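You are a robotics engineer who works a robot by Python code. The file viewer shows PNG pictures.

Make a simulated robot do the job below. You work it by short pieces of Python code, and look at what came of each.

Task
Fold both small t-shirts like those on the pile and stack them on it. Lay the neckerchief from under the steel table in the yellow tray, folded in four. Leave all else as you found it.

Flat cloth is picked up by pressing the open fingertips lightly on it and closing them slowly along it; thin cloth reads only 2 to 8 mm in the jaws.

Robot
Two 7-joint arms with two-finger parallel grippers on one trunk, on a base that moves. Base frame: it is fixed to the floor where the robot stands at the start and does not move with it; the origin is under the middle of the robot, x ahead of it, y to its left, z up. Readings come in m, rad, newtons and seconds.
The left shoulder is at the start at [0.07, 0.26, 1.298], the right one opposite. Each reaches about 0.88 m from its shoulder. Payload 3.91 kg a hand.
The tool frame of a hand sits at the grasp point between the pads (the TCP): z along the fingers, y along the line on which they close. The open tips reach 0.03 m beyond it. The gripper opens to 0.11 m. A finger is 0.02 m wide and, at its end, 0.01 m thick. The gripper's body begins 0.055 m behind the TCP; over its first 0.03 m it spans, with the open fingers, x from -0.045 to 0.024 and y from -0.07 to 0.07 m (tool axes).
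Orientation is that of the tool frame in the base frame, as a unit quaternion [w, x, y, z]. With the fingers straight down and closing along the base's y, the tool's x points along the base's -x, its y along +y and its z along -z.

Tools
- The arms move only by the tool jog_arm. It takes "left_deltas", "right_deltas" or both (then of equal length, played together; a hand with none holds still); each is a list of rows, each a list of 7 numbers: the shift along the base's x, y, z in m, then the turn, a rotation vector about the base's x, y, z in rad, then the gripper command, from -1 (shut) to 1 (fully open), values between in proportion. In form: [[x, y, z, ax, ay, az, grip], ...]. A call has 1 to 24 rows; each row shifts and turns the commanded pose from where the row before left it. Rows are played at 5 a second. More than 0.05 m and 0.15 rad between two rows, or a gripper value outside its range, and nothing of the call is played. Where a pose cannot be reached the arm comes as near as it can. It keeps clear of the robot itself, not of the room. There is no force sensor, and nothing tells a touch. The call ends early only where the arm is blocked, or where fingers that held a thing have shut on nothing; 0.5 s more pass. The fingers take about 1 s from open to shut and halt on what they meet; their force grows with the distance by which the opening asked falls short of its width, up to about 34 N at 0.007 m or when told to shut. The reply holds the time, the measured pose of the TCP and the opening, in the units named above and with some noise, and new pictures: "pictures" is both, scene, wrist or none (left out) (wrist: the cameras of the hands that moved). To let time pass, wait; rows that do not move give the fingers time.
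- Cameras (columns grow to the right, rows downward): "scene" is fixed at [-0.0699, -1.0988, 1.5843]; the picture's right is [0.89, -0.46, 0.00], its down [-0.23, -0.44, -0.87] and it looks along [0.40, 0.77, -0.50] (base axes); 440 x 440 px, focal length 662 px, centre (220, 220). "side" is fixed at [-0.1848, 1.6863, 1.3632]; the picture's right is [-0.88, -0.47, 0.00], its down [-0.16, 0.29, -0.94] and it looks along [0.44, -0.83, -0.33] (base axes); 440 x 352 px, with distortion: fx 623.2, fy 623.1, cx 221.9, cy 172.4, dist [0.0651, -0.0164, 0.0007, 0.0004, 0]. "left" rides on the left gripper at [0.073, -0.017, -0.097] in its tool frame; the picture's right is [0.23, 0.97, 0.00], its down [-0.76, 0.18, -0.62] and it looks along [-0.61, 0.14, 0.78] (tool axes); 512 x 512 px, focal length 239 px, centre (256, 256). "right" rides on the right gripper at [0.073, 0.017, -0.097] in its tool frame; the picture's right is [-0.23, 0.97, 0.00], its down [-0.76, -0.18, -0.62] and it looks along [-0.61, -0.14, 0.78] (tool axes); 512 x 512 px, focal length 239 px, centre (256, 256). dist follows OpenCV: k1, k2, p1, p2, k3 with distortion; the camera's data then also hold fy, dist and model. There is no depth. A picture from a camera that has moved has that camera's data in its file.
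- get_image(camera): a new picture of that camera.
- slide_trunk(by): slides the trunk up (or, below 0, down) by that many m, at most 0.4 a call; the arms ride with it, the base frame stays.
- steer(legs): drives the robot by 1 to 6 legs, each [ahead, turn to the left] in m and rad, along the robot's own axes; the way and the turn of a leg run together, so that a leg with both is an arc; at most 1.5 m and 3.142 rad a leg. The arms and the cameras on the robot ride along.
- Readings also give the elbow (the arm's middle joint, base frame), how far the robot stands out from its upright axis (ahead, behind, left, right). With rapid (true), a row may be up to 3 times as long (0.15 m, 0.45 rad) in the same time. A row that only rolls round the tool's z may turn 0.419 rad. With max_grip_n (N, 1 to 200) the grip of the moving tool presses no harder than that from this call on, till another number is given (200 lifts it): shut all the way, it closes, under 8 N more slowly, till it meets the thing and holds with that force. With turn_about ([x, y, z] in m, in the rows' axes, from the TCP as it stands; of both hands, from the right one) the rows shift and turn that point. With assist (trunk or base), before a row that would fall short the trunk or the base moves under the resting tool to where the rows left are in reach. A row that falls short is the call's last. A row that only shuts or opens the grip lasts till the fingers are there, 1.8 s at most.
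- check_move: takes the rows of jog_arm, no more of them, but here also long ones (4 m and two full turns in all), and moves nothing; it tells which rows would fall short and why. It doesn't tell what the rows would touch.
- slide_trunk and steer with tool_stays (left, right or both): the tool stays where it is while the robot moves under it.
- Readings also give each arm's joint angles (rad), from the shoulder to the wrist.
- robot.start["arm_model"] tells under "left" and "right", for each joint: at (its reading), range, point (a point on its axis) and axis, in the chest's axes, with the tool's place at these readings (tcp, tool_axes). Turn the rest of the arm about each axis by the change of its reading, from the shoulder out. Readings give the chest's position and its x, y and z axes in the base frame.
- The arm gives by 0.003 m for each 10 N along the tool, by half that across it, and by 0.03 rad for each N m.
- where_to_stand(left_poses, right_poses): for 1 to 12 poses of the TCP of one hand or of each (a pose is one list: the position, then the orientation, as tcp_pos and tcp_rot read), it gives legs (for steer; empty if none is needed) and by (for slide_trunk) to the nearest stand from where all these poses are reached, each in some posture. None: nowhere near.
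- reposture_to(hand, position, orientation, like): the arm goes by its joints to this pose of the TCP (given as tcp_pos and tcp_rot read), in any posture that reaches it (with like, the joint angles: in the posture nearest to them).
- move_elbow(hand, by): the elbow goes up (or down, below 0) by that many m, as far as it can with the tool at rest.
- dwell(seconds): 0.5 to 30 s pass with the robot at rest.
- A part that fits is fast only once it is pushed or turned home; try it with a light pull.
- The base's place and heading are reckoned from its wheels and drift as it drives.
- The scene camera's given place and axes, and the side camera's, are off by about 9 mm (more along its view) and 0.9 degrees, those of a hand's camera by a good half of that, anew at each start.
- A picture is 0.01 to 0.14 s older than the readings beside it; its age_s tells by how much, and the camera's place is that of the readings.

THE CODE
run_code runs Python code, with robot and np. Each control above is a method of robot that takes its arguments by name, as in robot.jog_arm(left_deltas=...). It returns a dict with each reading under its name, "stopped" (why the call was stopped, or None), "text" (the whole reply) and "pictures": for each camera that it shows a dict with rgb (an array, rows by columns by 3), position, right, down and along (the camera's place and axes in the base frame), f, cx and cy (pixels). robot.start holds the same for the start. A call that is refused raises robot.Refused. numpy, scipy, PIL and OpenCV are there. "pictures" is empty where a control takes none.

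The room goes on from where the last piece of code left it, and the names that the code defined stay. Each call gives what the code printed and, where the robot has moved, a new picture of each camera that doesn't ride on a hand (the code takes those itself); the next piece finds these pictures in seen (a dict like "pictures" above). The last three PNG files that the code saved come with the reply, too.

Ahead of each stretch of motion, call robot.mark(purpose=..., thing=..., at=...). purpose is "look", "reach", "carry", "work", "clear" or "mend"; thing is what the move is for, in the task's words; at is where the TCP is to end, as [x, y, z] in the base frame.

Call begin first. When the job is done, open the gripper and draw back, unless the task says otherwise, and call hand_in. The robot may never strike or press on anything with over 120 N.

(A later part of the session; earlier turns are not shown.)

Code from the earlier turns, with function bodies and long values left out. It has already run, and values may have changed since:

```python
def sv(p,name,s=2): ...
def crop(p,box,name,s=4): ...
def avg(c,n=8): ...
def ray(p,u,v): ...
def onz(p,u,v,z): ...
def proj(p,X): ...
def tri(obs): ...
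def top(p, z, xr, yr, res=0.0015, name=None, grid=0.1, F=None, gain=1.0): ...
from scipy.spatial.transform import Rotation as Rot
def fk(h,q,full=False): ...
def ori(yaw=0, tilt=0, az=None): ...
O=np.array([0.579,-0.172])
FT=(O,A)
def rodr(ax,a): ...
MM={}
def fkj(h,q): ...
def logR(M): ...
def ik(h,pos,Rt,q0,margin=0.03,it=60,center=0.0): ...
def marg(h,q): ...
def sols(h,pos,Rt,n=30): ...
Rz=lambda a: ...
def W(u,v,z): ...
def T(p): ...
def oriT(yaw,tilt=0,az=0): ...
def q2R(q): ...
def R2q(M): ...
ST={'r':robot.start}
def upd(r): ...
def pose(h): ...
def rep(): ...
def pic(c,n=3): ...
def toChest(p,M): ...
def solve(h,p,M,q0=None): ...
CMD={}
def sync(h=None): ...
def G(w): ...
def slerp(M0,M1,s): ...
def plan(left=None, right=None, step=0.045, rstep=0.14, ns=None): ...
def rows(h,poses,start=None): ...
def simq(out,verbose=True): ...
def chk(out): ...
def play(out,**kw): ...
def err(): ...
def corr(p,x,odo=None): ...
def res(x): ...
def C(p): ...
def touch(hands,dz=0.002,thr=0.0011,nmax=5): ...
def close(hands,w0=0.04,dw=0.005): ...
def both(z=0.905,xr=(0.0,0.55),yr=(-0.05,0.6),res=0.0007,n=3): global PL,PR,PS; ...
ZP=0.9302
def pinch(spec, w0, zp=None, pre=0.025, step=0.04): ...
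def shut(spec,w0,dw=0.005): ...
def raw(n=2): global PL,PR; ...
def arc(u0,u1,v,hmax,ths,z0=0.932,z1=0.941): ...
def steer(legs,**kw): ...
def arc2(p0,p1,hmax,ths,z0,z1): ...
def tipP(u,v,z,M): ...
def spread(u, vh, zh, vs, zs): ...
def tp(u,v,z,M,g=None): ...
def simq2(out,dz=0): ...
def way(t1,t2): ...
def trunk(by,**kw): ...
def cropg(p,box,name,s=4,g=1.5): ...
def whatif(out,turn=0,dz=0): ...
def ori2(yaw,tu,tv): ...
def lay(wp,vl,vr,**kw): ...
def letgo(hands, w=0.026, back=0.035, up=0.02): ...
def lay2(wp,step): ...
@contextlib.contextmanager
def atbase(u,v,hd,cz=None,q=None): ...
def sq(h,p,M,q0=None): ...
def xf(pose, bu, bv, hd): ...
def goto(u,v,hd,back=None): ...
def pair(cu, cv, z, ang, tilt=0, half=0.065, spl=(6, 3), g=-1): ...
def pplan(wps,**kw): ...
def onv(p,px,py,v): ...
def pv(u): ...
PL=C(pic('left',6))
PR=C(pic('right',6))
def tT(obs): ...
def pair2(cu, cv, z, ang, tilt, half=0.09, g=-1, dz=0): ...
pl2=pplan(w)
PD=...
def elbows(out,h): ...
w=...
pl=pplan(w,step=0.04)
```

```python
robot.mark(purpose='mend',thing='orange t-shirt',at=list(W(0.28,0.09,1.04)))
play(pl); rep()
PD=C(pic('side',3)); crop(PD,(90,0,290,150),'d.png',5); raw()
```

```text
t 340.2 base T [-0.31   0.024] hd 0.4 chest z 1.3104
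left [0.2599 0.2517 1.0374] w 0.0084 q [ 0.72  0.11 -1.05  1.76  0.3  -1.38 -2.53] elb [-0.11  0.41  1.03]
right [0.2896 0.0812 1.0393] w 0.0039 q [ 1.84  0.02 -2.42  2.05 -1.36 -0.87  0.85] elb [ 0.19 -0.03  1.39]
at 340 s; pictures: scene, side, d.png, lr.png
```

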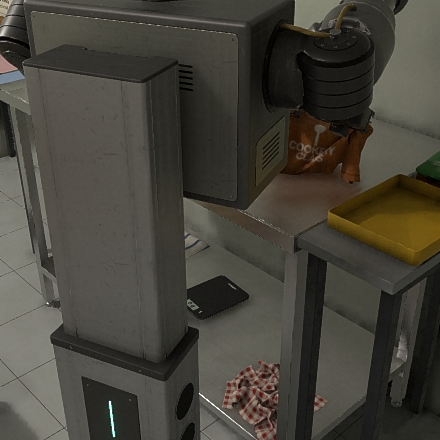

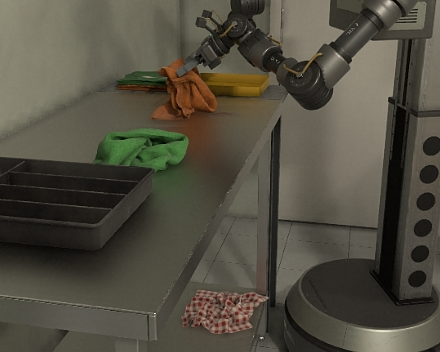

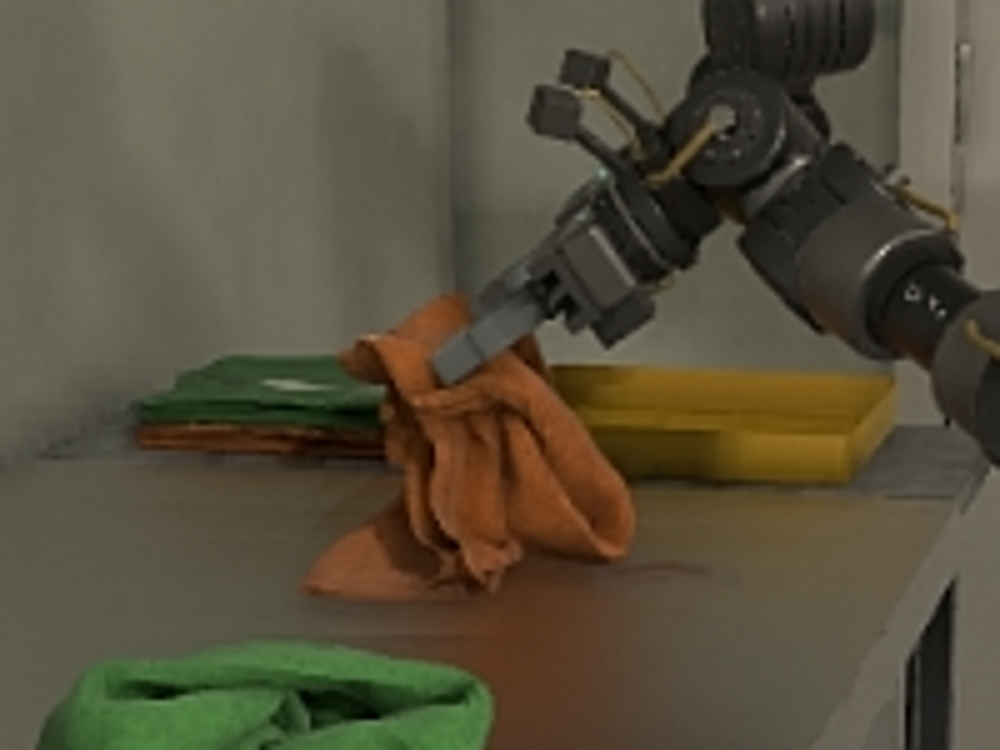

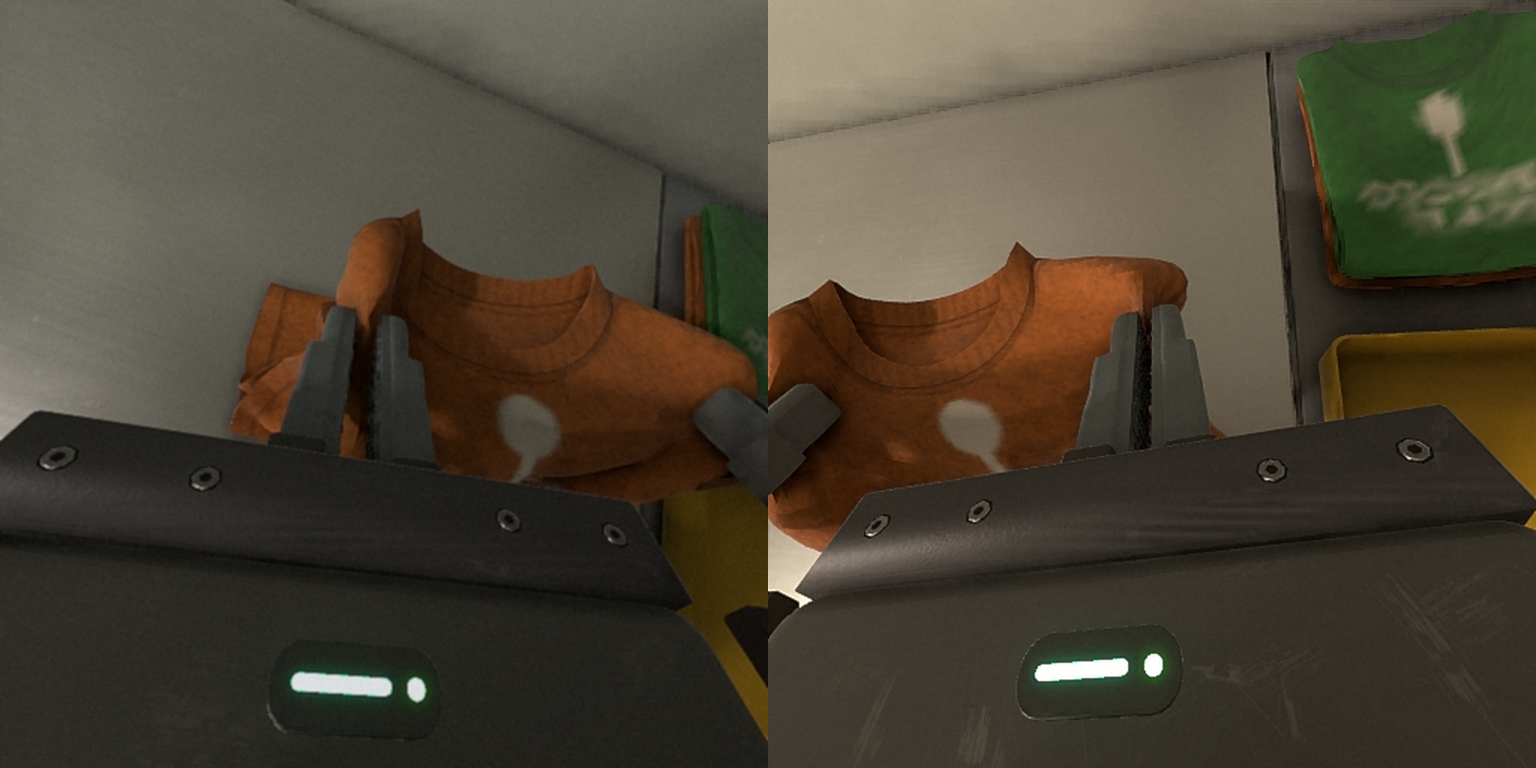

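```python
print('corner',T(onz(PL,272/1.5,283/1.5,0.905)).round(3),'hem dir',T(onz(PL,245/1.5,370/1.5,0.905)).round(3),'seam dir',T(onz(PL,335/1.5,297/1.5,0.905)).round(3))
M1=CMD['left'][1]
pl=plan(left=[tp(0.235,0.235,1.0,M1),tp(0.235,0.235,1.0,M1,G(0.04)),None,tp(0.215,0.27,1.10,M1,G(0.04))],ns=[0,2,1,0]); assert simq(pl); play(pl); rep()
PD=C(pic('side',3)); crop(PD,(90,0,290,150),'d.png',5); raw()
top(PL,0.905,(0.1,0.5),(0.0,0.5),res=0.0006,F=FT,grid=0.05,name='l.png',gain=1.4)
```

```text
corner [0.351 0.339 0.905] hem dir [0.281 0.329 0.905] seam dir [0.359 0.292 0.905]
left 8 rows; max err 0.0000 min margin 0.31 bad [] q end [ 0.59  0.03 -0.65  2.11 -0.34 -1.7  -2.32]
t 342.8 base T [-0.31   0.024] hd 0.4 chest z 1.311
left [0.1895 0.2661 1.117 ] w 0.0403 q [ 0.82  0.22 -1.11  2.11  0.44 -1.7  -2.58] elb [-0.11  0.45  1.06]
right [0.2896 0.0809 1.0389] w 0.0039 q [ 1.84  0.02 -2.42  2.04 -1.36 -0.87  0.85] elb [ 0.19 -0.03  1.39]
at 343 s; pictures: scene, side, d.png, lr.png, l.png
```

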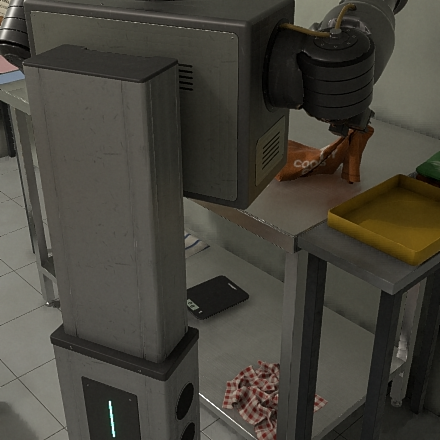

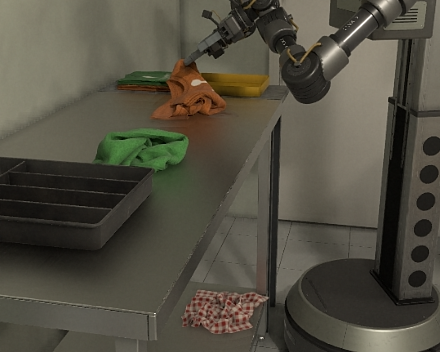

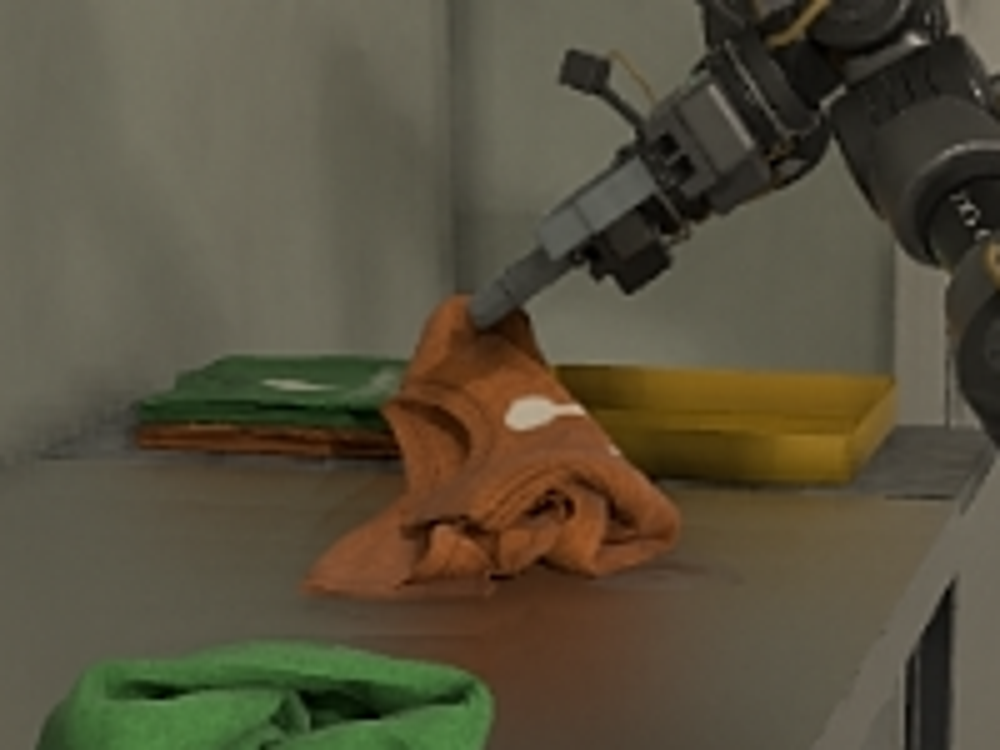

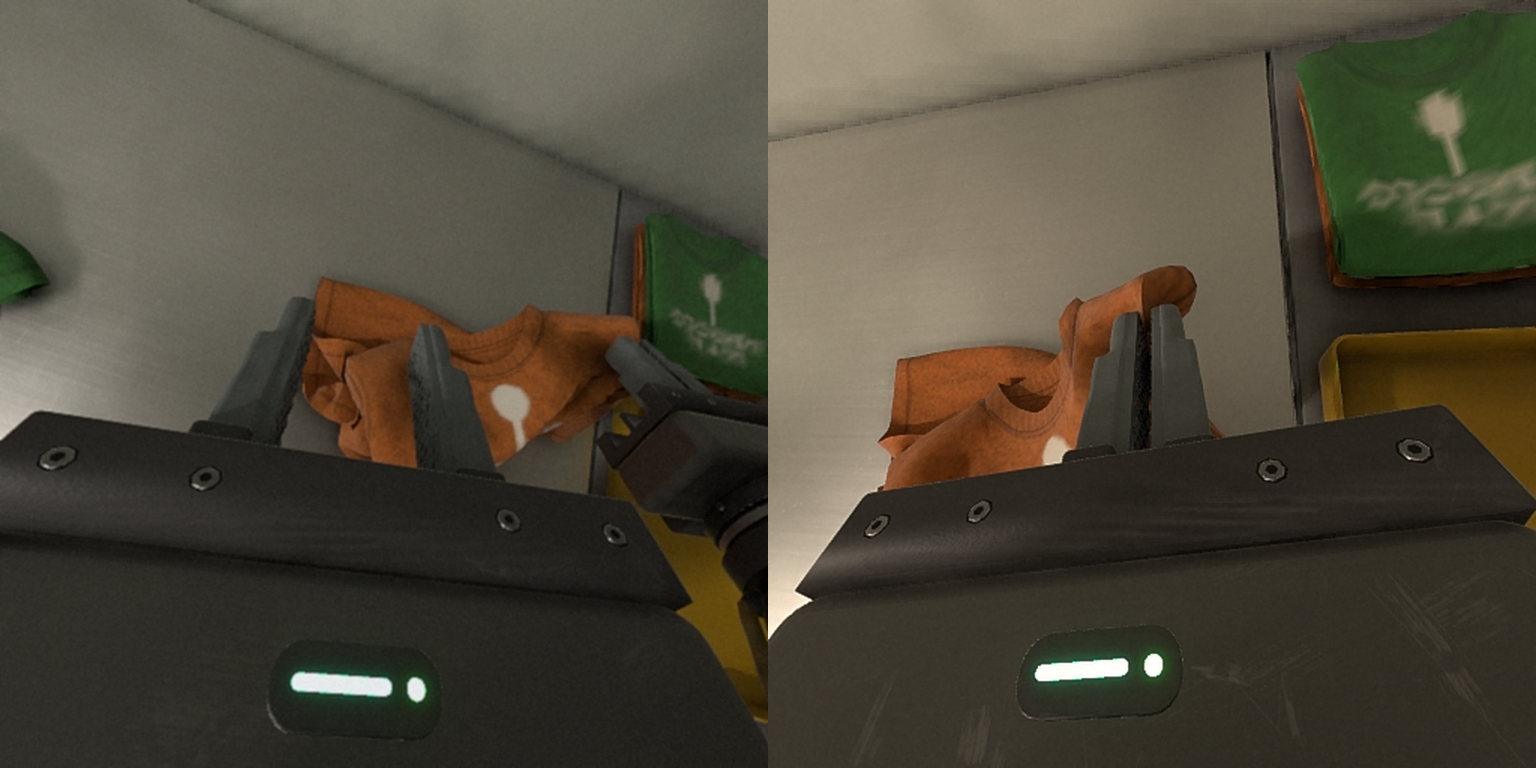

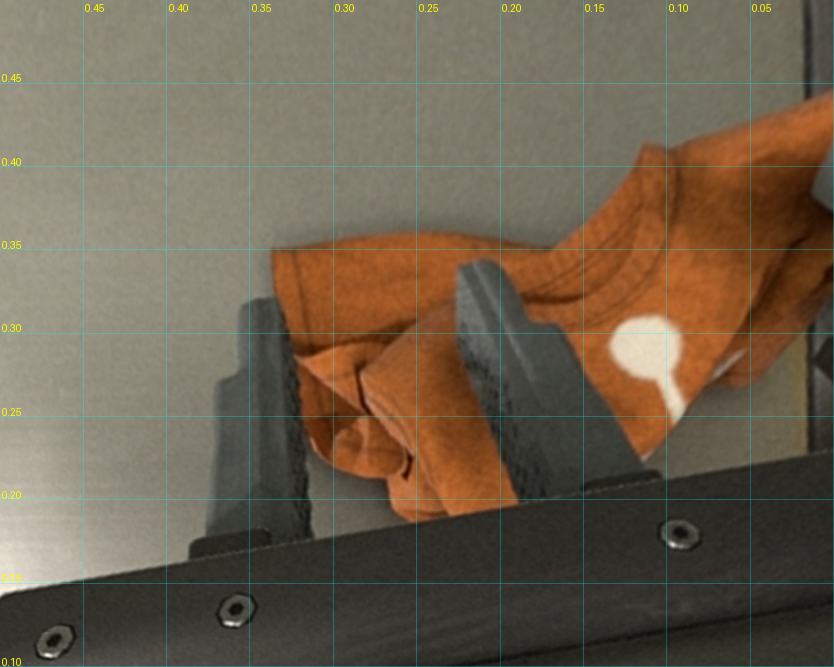

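```python
robot.mark(purpose='reach',thing='orange t-shirt',at=list(W(0.337,0.312,0.93)))
steer([[0,-0.36]],tool_stays='right')
Mg=oriT(-90); q,e=sq('left',W(0.33,0.32,1.08),Mg,np.array([1.6,0.1,-2.2,0.9,-1.1,0.4,0.85])); print(q.round(2),e)
r=upd(robot.reposture_to(hand='left',position=list(map(float,W(0.33,0.32,1.08))),orientation=list(map(float,R2q(Mg))),like=list(map(float,q)))); sync('left'); rep()
both(0.905,(0.15,0.45),(0.1,0.45),0.0005)
```

```text
t 345.0 base T [-0.31   0.027] hd 0.252 chest z 1.3121
left [0.2191 0.191  1.1171] w 0.0403 q [ 0.81  0.22 -1.1   2.11  0.43 -1.7  -2.58] elb [-0.05  0.42  1.06]
right [0.2899 0.0804 1.0387] w 0.0039 q [ 1.83 -0.06 -2.34  1.89 -1.23 -0.85  0.59] elb [ 0.17 -0.07  1.39]
[ 1.8  -0.15 -2.52  0.67 -1.02  0.89  0.71] 1.087023840322306e-05
t 349.7 base T [-0.31   0.027] hd 0.252 chest z 1.3122
left [0.3302 0.3205 1.0801] w 0.0403 q [ 1.8  -0.15 -2.52  0.66 -1.03  0.88  0.7 ] elb [0.07 0.32 1.37]
right [0.2899 0.0804 1.0386] w 0.0039 q [ 1.82 -0.06 -2.34  1.89 -1.23 -0.85  0.59] elb [ 0.17 -0.07  1.39]
at 350 s; pictures: scene, side, l.png, r.png, s.png
```

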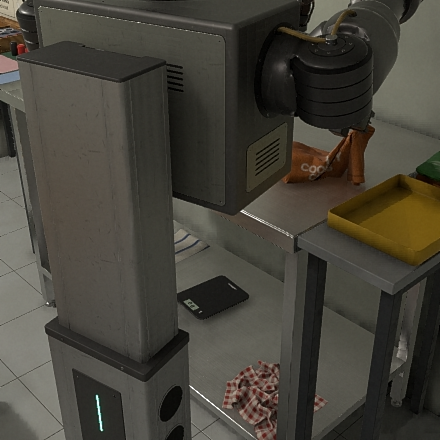

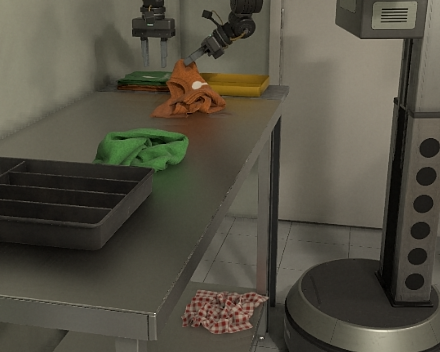

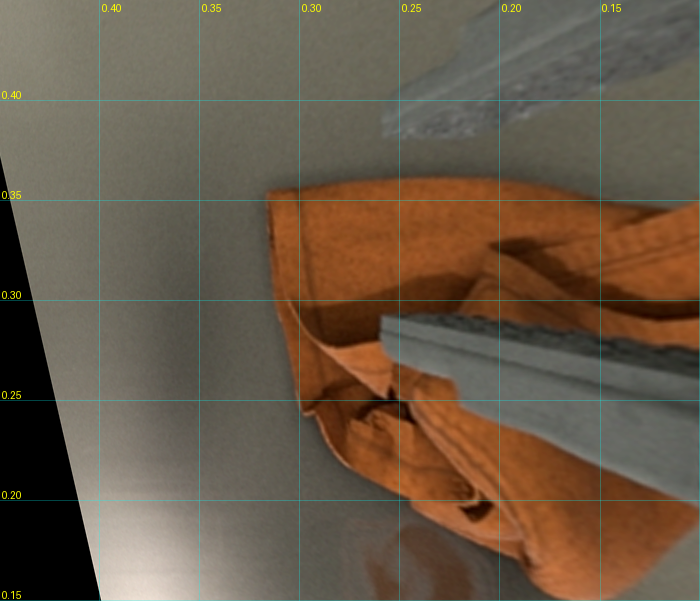

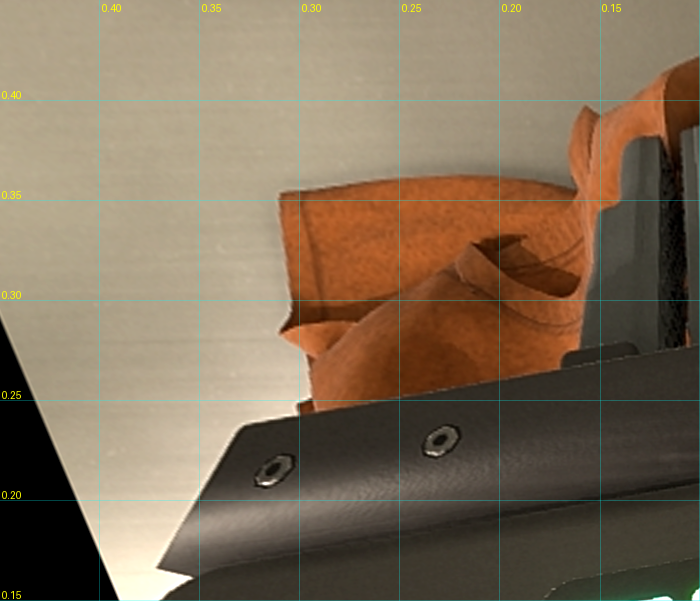

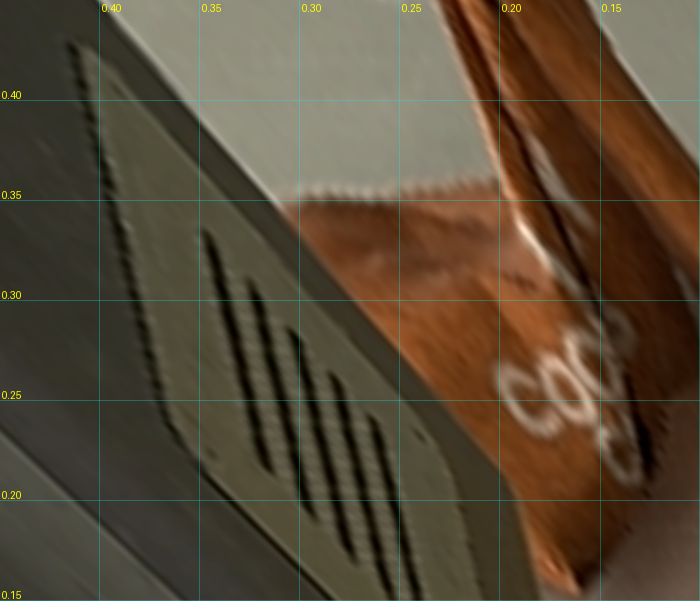

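```python
spec={'left':((0.334,0.291),oriT(-90),(0,0))}
pinch(spec,0.034,zp={'left':ZP+0.0003}); shut(spec,0.034); raw()
```

```text
left 8 rows; max err 0.0137 min margin 0.02 bad [3, 4, 5, 6, 7] q end [ 1.44 -0.26 -2.55  0.31 -0.98  0.83  0.66]
Traceback (most recent call last):
  File "code120", line 2, in <module>
    pinch(spec,0.034,zp={'left':ZP+0.0003}); shut(spec,0.034); raw()
    ~~~~~^^^^^^^^^^^^^^^^^^^^^^^^^^^^^^^^^^
  File "code20", line 8, in pinch
    assert simq(pl); play(pl); err()
           ~~~~^^^^
AssertionError
at 350 s; pictures: none, as the robot has not moved
```

```python
spec={'left':((0.331,0.291),ori2(-90,5,0),(0,0))}
pinch(spec,0.034,zp={'left':ZP+0.0012}); shut(spec,0.034); raw()
```

```text
left 8 rows; max err 0.0000 min margin 0.14 bad [] q end [ 1.49 -0.16 -2.32  0.52 -0.99  0.52  0.66]
left meas [0.3305 0.2908 0.934 ] d [-0.0005 -0.0002  0.0026] rot [-0.003  0.001  0.   ] w 0.0342
right meas [0.289  0.0802 1.0391] d [-0.0009 -0.0003  0.0004] rot [0. 0. 0.] w 0.0039
left meas [0.3306 0.2902 0.9327] d [-0.0004 -0.0008  0.0013] rot [ 0.    -0.001  0.001] w 0.0
right meas [0.2894 0.0803 1.0389] d [-0.0006 -0.0002  0.0002] rot [0. 0. 0.] w 0.0039
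at 354 s; pictures: scene, side, lr.png
```

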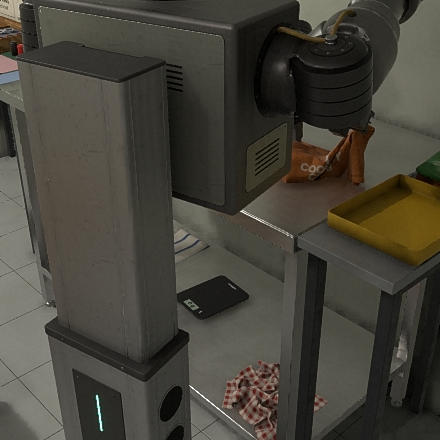

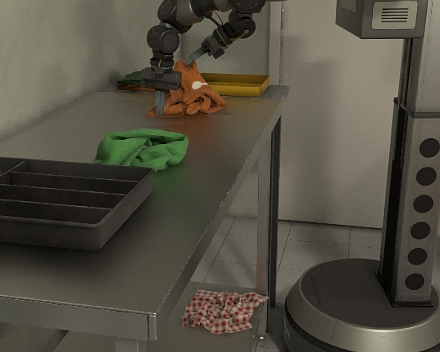

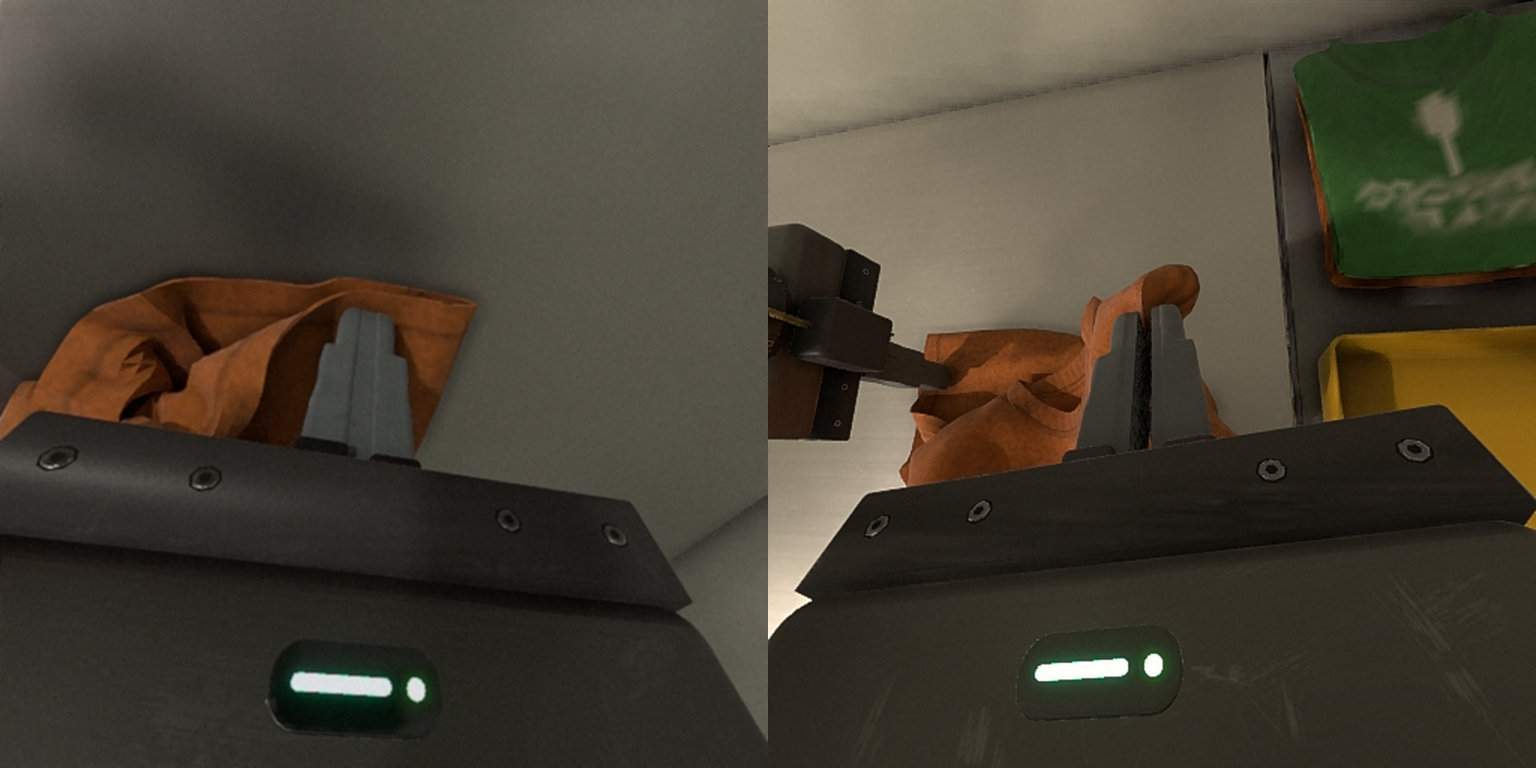

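```python
robot.mark(purpose='mend',thing='orange t-shirt',at=list(W(0.35,0.288,0.93)))
pl=plan(left=[(W(0.331,0.291,0.945),None,None),(W(0.335,0.29,0.985),ori2(-90,3,0),G(0.036))],ns=[1,3]); assert simq(pl); play(pl)
steer([[0,-0.24]],tool_stays='both')
both(0.905,(0.2,0.45),(0.15,0.42),0.0004)
```

```text
left 4 rows; max err 0.0000 min margin 0.14 bad [] q end [ 1.6  -0.18 -2.42  0.57 -0.99  0.68  0.71]
t 358.5 base T [-0.313  0.027] hd 0.01 chest z 1.3121
left [0.3362 0.2861 0.9843] w 0.0358 q [ 1.68  0.33 -2.14  1.15 -1.08  0.27  0.85] elb [0.12 0.39 1.34]
right [0.2907 0.0775 1.0387] w 0.0039 q [ 1.8  -0.24 -2.26  1.65 -1.   -0.78  0.22] elb [ 0.12 -0.12  1.37]
at 359 s; pictures: scene, side, l.png, r.png, s.png
```

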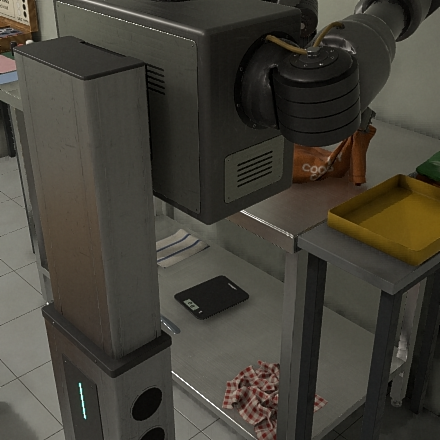

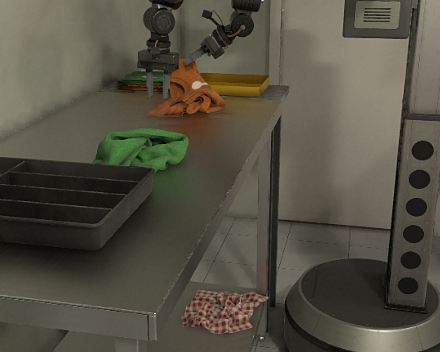

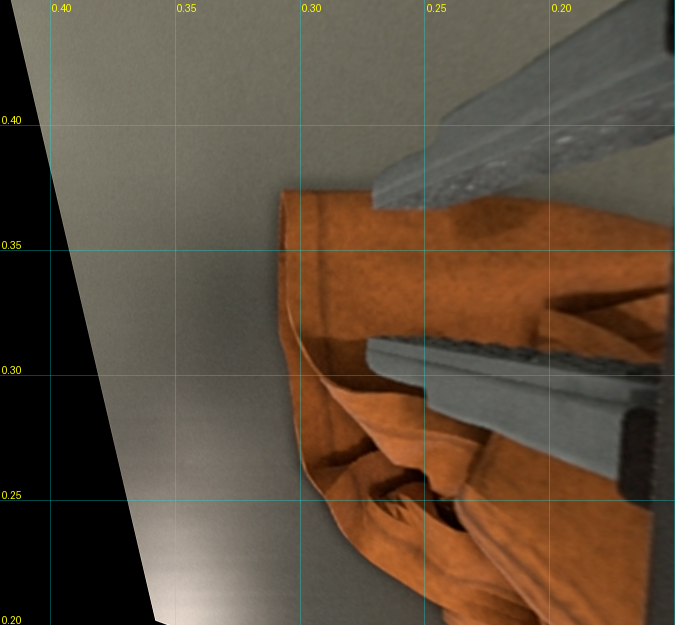

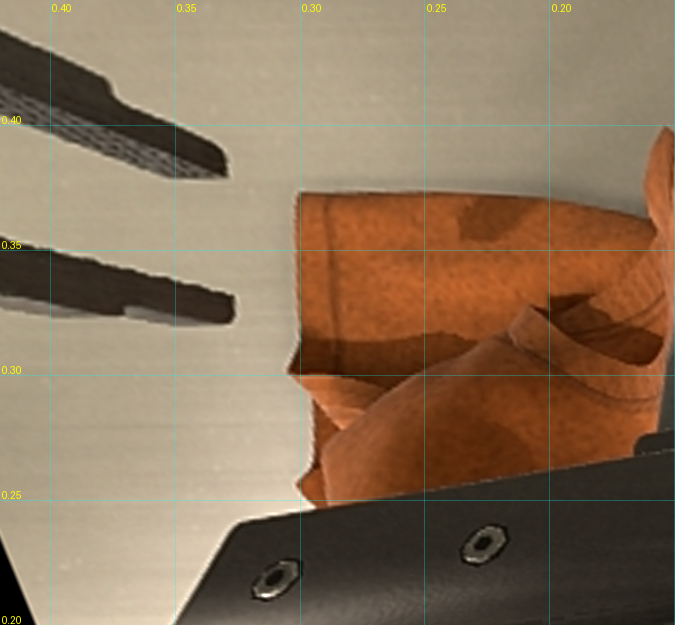

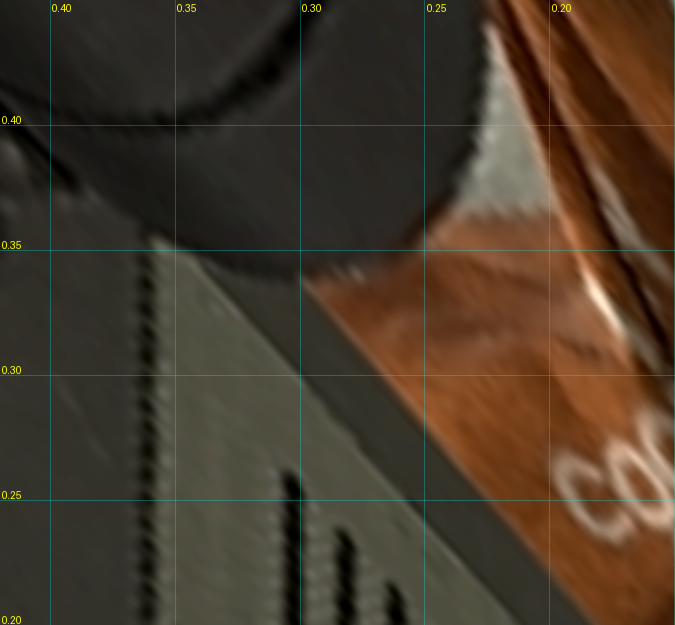

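```python
spec={'left':((0.344,0.281),oriT(-90),(0,0))}
pinch(spec,0.036,zp={'left':ZP},pre=0.018); shut(spec,0.036); raw()
```

```text
left 5 rows; max err 0.0000 min margin 0.33 bad [] q end [ 1.52  0.23 -2.08  0.85 -1.14  0.29  0.69]
left meas [0.344  0.2816 0.9322] d [-0.      0.0006  0.002 ] rot [-0.002 -0.003  0.003] w 0.0358
right meas [0.2901 0.0776 1.0389] d [-0.0006  0.0002  0.0002] rot [ 0.002 -0.001  0.001] w 0.0039
left meas [0.3441 0.281  0.9322] d [ 0.0001 -0.      0.002 ] rot [-0.002 -0.003  0.005] w 0.0036
right meas [0.2901 0.0773 1.039 ] d [-0.0006 -0.0002  0.0003] rot [ 0.002 -0.001  0.001] w 0.0039
at 363 s; pictures: scene, side, lr.png
```

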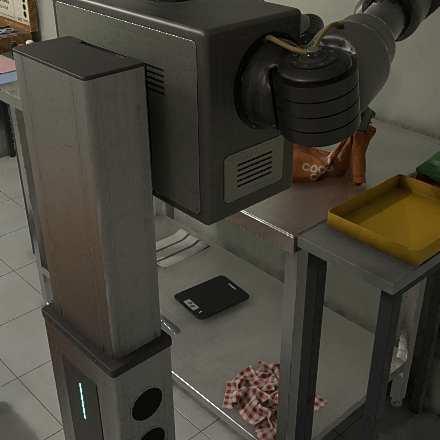

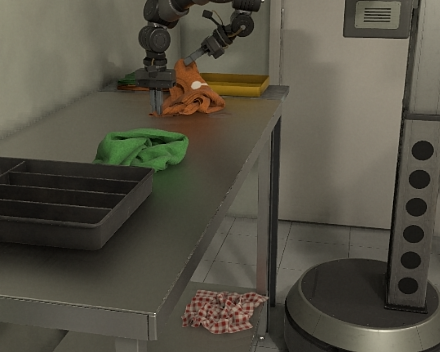

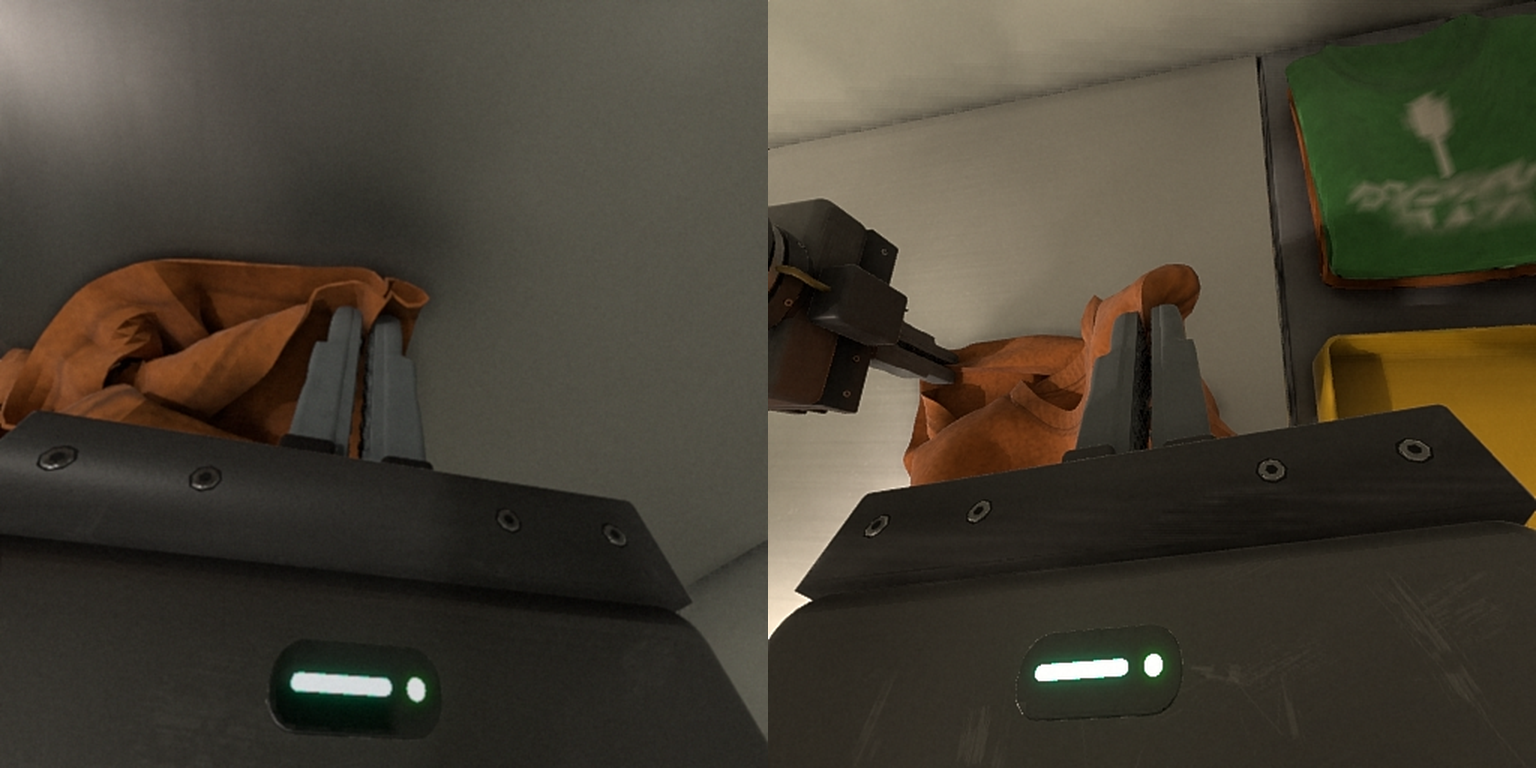

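```python
def two(ul,vl,zl,ur,vr,zr,t,tl=0,tr=0): return {'left':tp(ul,vl,zl,ori2(-90,t,tl)),'right':tp(ur,vr,zr,ori2(90,t,tr))}
w1=[{'left':tp(0.344,0.30,0.96,ori2(-90,8,0)),'right':tp(0.32,0.085,1.05,ori2(165,45,0))},
    {'left':tp(0.36,0.40,1.15,ori2(-90,30,0)),'right':tp(0.36,0.09,1.17,ori2(125,42,0))},
    two(0.40,0.465,1.33,0.40,0.09,1.31,55)]
w2=[two(0.52,0.465,1.28,0.52,0.09,1.26,62),two(0.33,0.465,1.10,0.35,0.09,1.09,35),two(0.12,0.465,0.915,0.16,0.09,0.915,20)]
pl=pplan(w1+w2,step=0.05); simq(pl); chk(pl)
```

```text
left 29 rows; max err 0.0000 min margin 0.35 bad [] q end [ 1.26  1.29 -1.67  2.12 -0.99 -0.51  0.67]
right 29 rows; max err 0.0000 min margin 0.12 bad [] q end [ 1.59 -0.26 -2.04  1.63 -1.22 -0.34  1.91]
check: every row is in reach
at 363 s; pictures: scene, side
```

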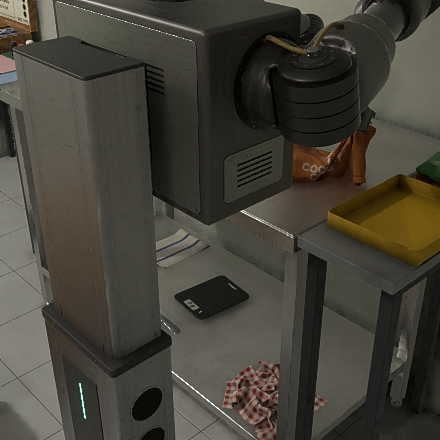

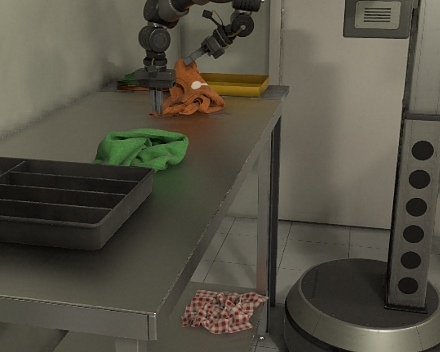

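```python
robot.mark(purpose='work',thing='orange t-shirt',at=list(W(0.375,0.465,1.345)))
pl=pplan(w1,step=[0.02,0.045,0.045]); assert simq(pl); play(pl); rep()
PD=C(pic('side',3)); crop(PD,(70,0,270,150),'d.png',5); raw()
```

```text
left 15 rows; max err 0.0000 min margin 0.35 bad [] q end [ 2.1   0.96 -1.72  1.55 -1.06 -0.23  0.55]
right 15 rows; max err 0.0000 min margin 0.19 bad [] q end [ 2.16 -0.2  -1.91  1.18 -1.2  -0.24  1.41]
t 366.5 base T [-0.312  0.027] hd 0.01 chest z 1.3117
left [0.3751 0.4638 1.3487] w 0.0034 q [ 2.27  0.93 -2.01  1.58 -0.91 -0.15  0.62] elb [-0.05  0.58  1.46]
right [0.3749 0.0924 1.3288] w 0.0036 q [ 2.11 -0.18 -1.8   1.16 -1.26 -0.32  1.35] elb [ 0.08 -0.13  1.5 ]
at 367 s; pictures: scene, side, d.png, lr.png
```

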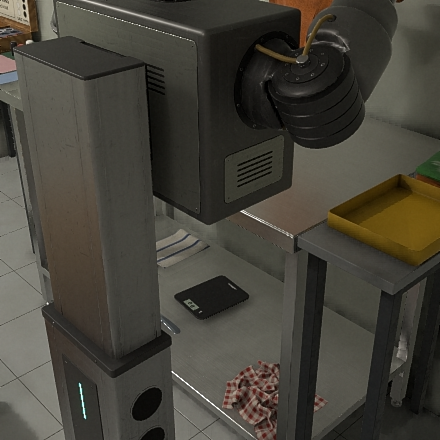

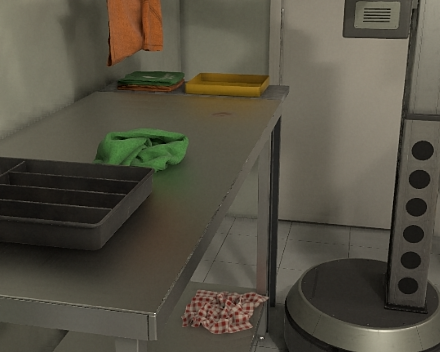

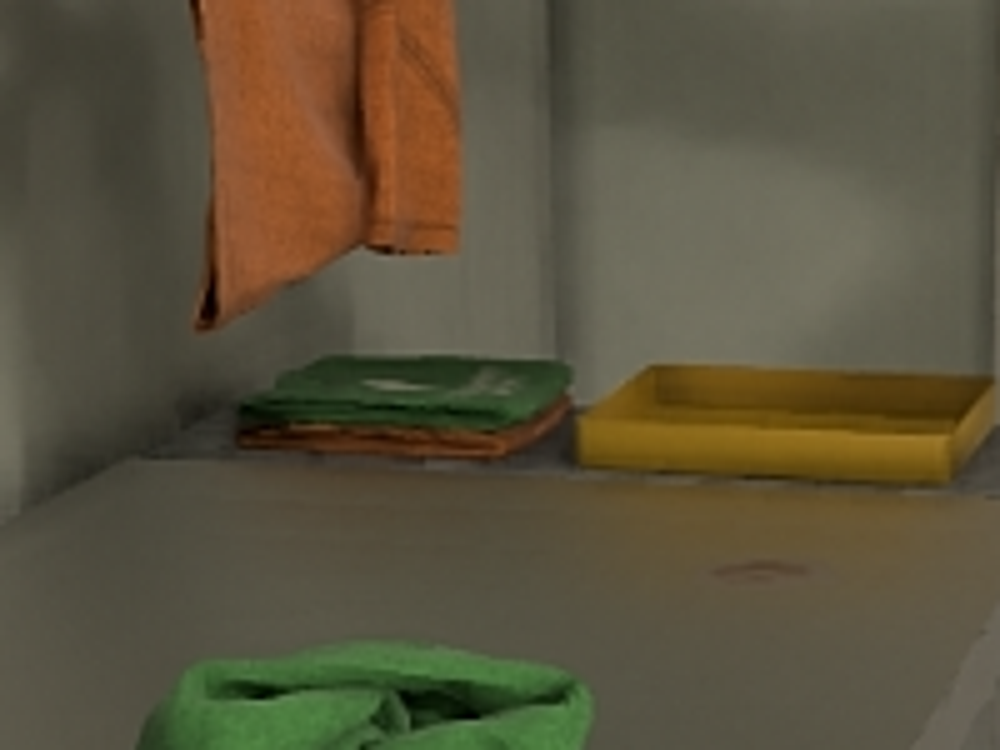

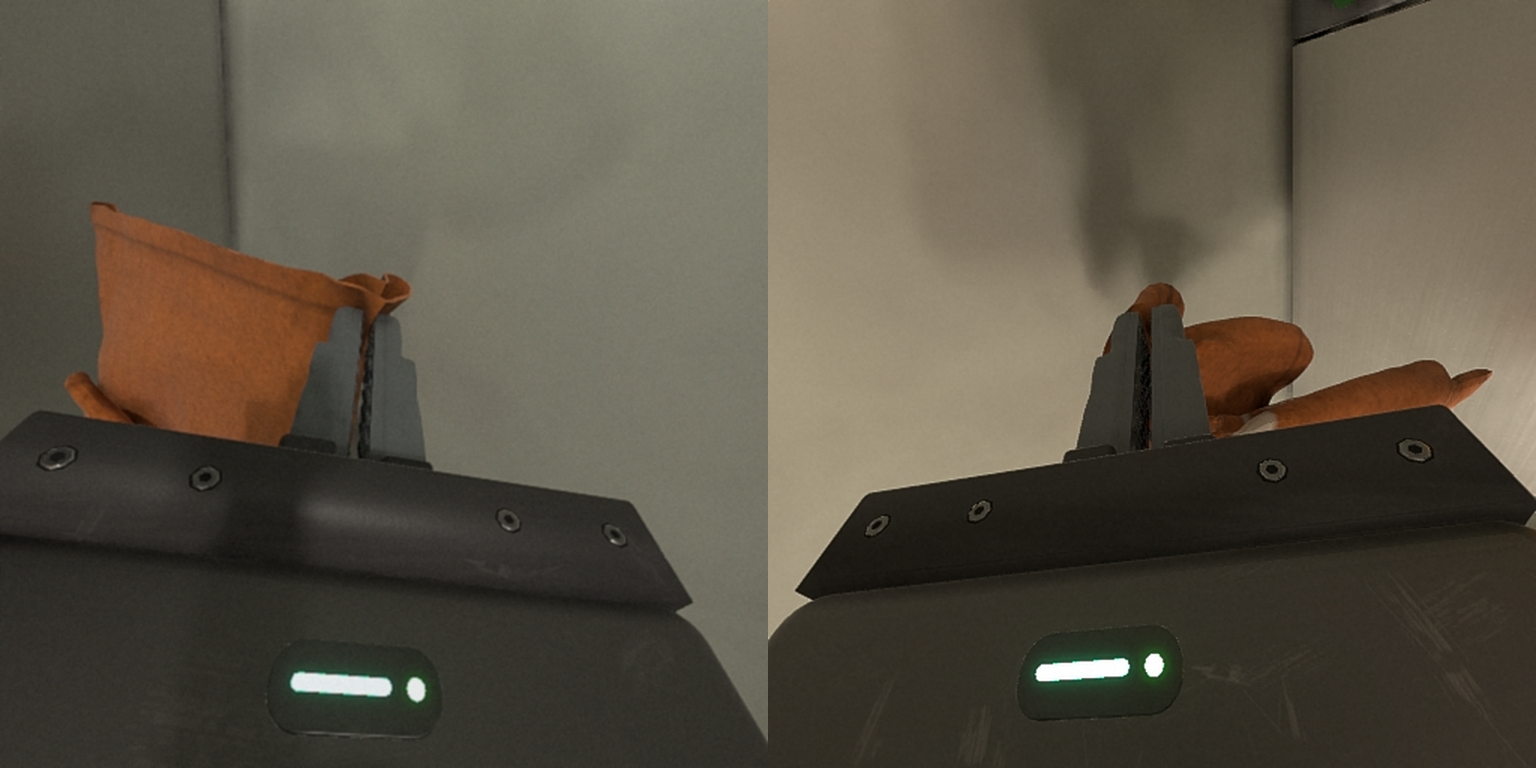

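```python
print('cuff',tT([(PL,75/1.5,378/1.5),(PR,(1490-768)/1.5,372/1.5)]),tT([(PD,70+455/5,250/5),(PR,(1490-768)/1.5,372/1.5)]))
print('hem',tT([(PL,93/1.5,205/1.5),(PD,70+200/5,328/5)]))
crop(PR,(280,170,512,320),'r.png',5); PS=C(pic('scene',3)); crop(PS,(300,0,440,100),'s.png',7)
```

```text
cuff (array([0.363, 0.267, 1.034]), [0.0129, 0.0129]) (array([0.338, 0.228, 1.084]), [0.0024, 0.0024])
hem (array([0.414, 0.431, 1.069]), [0.0017, 0.0017])
at 368 s; pictures: r.png, s.png
```

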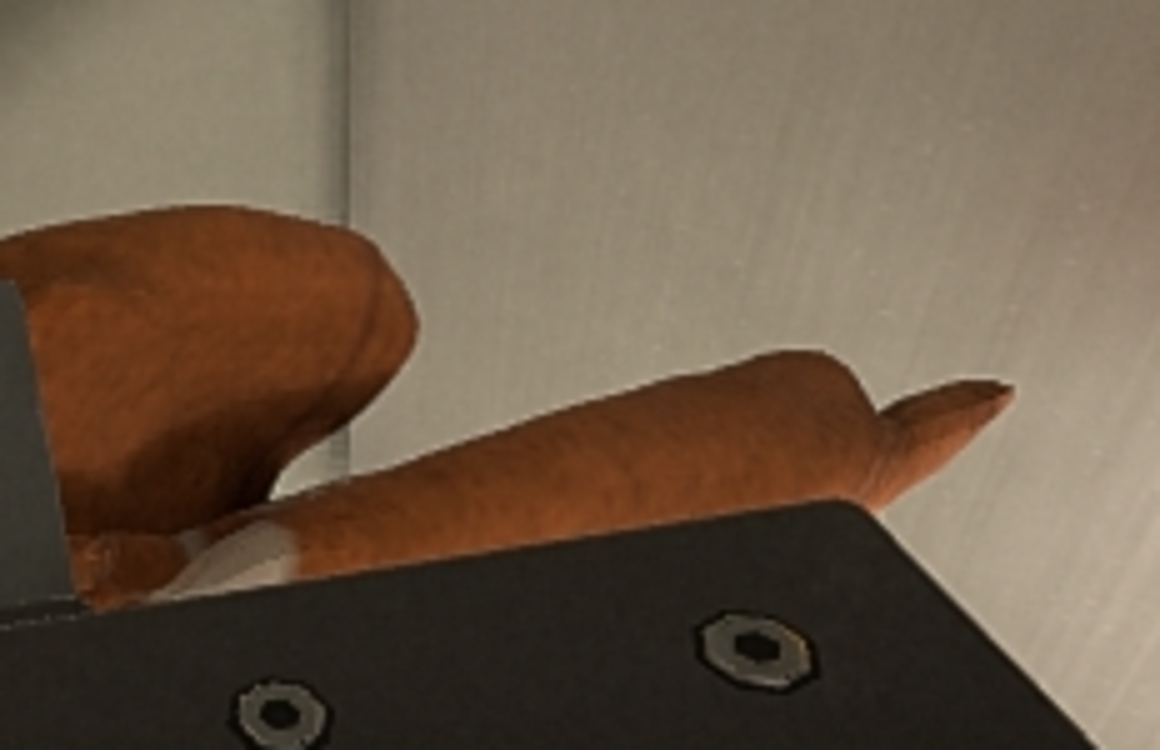

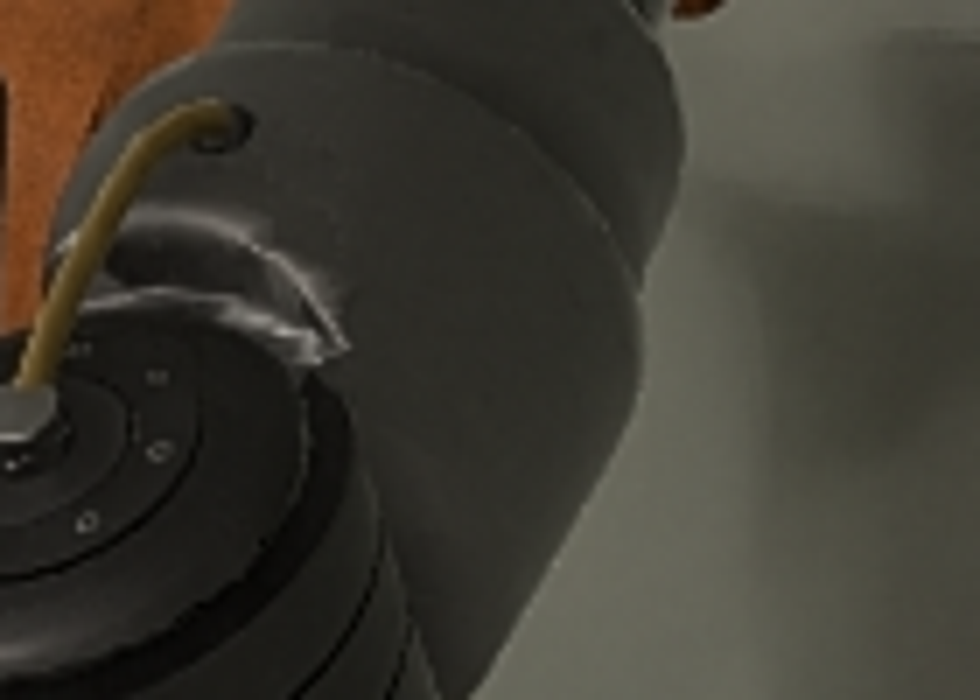

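```python
def swing(M,deg):
    # turn the tool about its closing axis so that the tips swing toward the camera side (+x)
    return M@Rot.from_rotvec([0,np.radians(deg),0]).as_matrix()
for t,s in((40,45),(30,45),(45,35),(20,45)):
    Mr=swing(ori2(90,t,0),s)
    w=[{'left':tp(0.30,0.20,1.32,ori2(-90,45,0)),'right':tp(0.30,-0.175,1.33,Mr)}]
    pl=pplan(w); print(t,s,(T(O.tolist()+[0] if isinstance(O,np.ndarray) else list(O)+[0])*0+ (T(W(0,0,0)+Mr[:,2]))).round(2)); simq(pl); chk(pl)
```

```text
40 45 [ 0.45 -0.71 -0.54]
left 7 rows; max err 0.0000 min margin 0.31 bad [] q end [ 2.44  0.4  -2.01  1.95 -1.15 -0.08  1.51]
right 7 rows; max err 0.0000 min margin 0.05 bad [] q end [ 2.5  -0.28 -2.52  1.54 -1.39  0.37  1.58]
check: every row is in reach
30 45 [ 0.35 -0.71 -0.61]
left 7 rows; max err 0.0000 min margin 0.31 bad [] q end [ 2.44  0.4  -2.01  1.95 -1.15 -0.08  1.51]
right 7 rows; max err 0.0000 min margin 0.02 bad [] q end [ 2.46 -0.29 -2.55  1.39 -1.44  0.5   1.33]
check: right hand would fall short: row 7 (row 7: the arm would meet the robot's body; short by 0.005 m and 0.017 rad; the last pose is in reach with the trunk moved by 0.05 m; with assist the robot looks for a place from which the rows are in reach)
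45 35 [ 0.58 -0.57 -0.58]
left 7 rows; max err 0.0000 min margin 0.31 bad [] q end [ 2.44  0.4  -2.01  1.95 -1.15 -0.08  1.51]
right 7 rows; max err 0.0000 min margin 0.15 bad [] q end [ 2.55 -0.12 -2.4   1.73 -1.31  0.19  1.72]
check: every row is in reach
20 45 [ 0.24 -0.71 -0.66]
left 8 rows; max err 0.0000 min margin 0.31 bad [] q end [ 2.44  0.4  -2.01  1.95 -1.15 -0.08  1.51]
right 8 rows; max err 0.0175 min margin 0.02 bad [7] q end [ 2.45 -0.26 -2.55  1.35 -1.45  0.57  1.16]
check: right hand would fall short: row 7, 8 (row 7: the arm would meet the robot's body; short by 0.027 m and 0.105 rad; the last pose is in reach with the trunk moved by 0.1 m; with assist the robot looks for a place from which the rows are in reach)
at 368 s; pictures: scene, side
```

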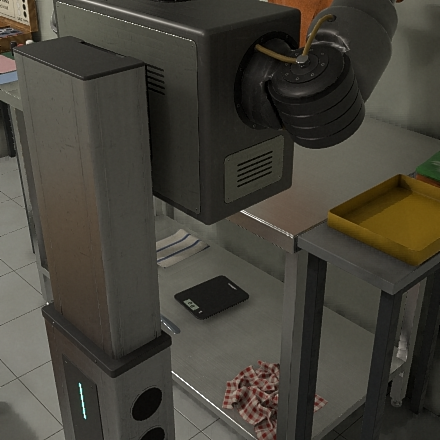

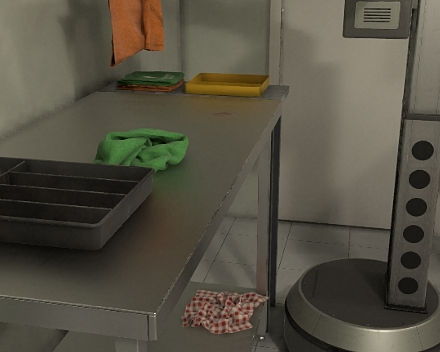

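```python
Mr=swing(ori2(90,43,0),42)
w=[{'left':tp(0.31,0.195,1.32,ori2(-90,45,0)),'right':tp(0.31,-0.185,1.33,Mr)}]
pl=pplan(w,step=0.05); assert simq(pl); play(pl); rep()
PD=C(pic('side',3)); crop(PD,(100,0,300,150),'d.png',5); raw()
```

```text
left 6 rows; max err 0.0000 min margin 0.31 bad [] q end [ 2.42  0.38 -2.01  1.9  -1.15 -0.08  1.48]
right 6 rows; max err 0.0000 min margin 0.08 bad [] q end [ 2.5  -0.21 -2.49  1.59 -1.36  0.27  1.64]
t 369.7 base T [-0.313  0.027] hd 0.01 chest z 1.3117
left [0.2885 0.1904 1.343 ] w 0.0034 q [ 2.38  0.4  -1.94  1.9  -1.2  -0.1   1.47] elb [0.01 0.41 1.56]
right [ 0.2946 -0.1638  1.3476] w 0.0034 q [ 2.49 -0.19 -2.45  1.59 -1.4   0.25  1.64] elb [ 0.   -0.14  1.59]
at 370 s; pictures: scene, side, d.png, lr.png
```

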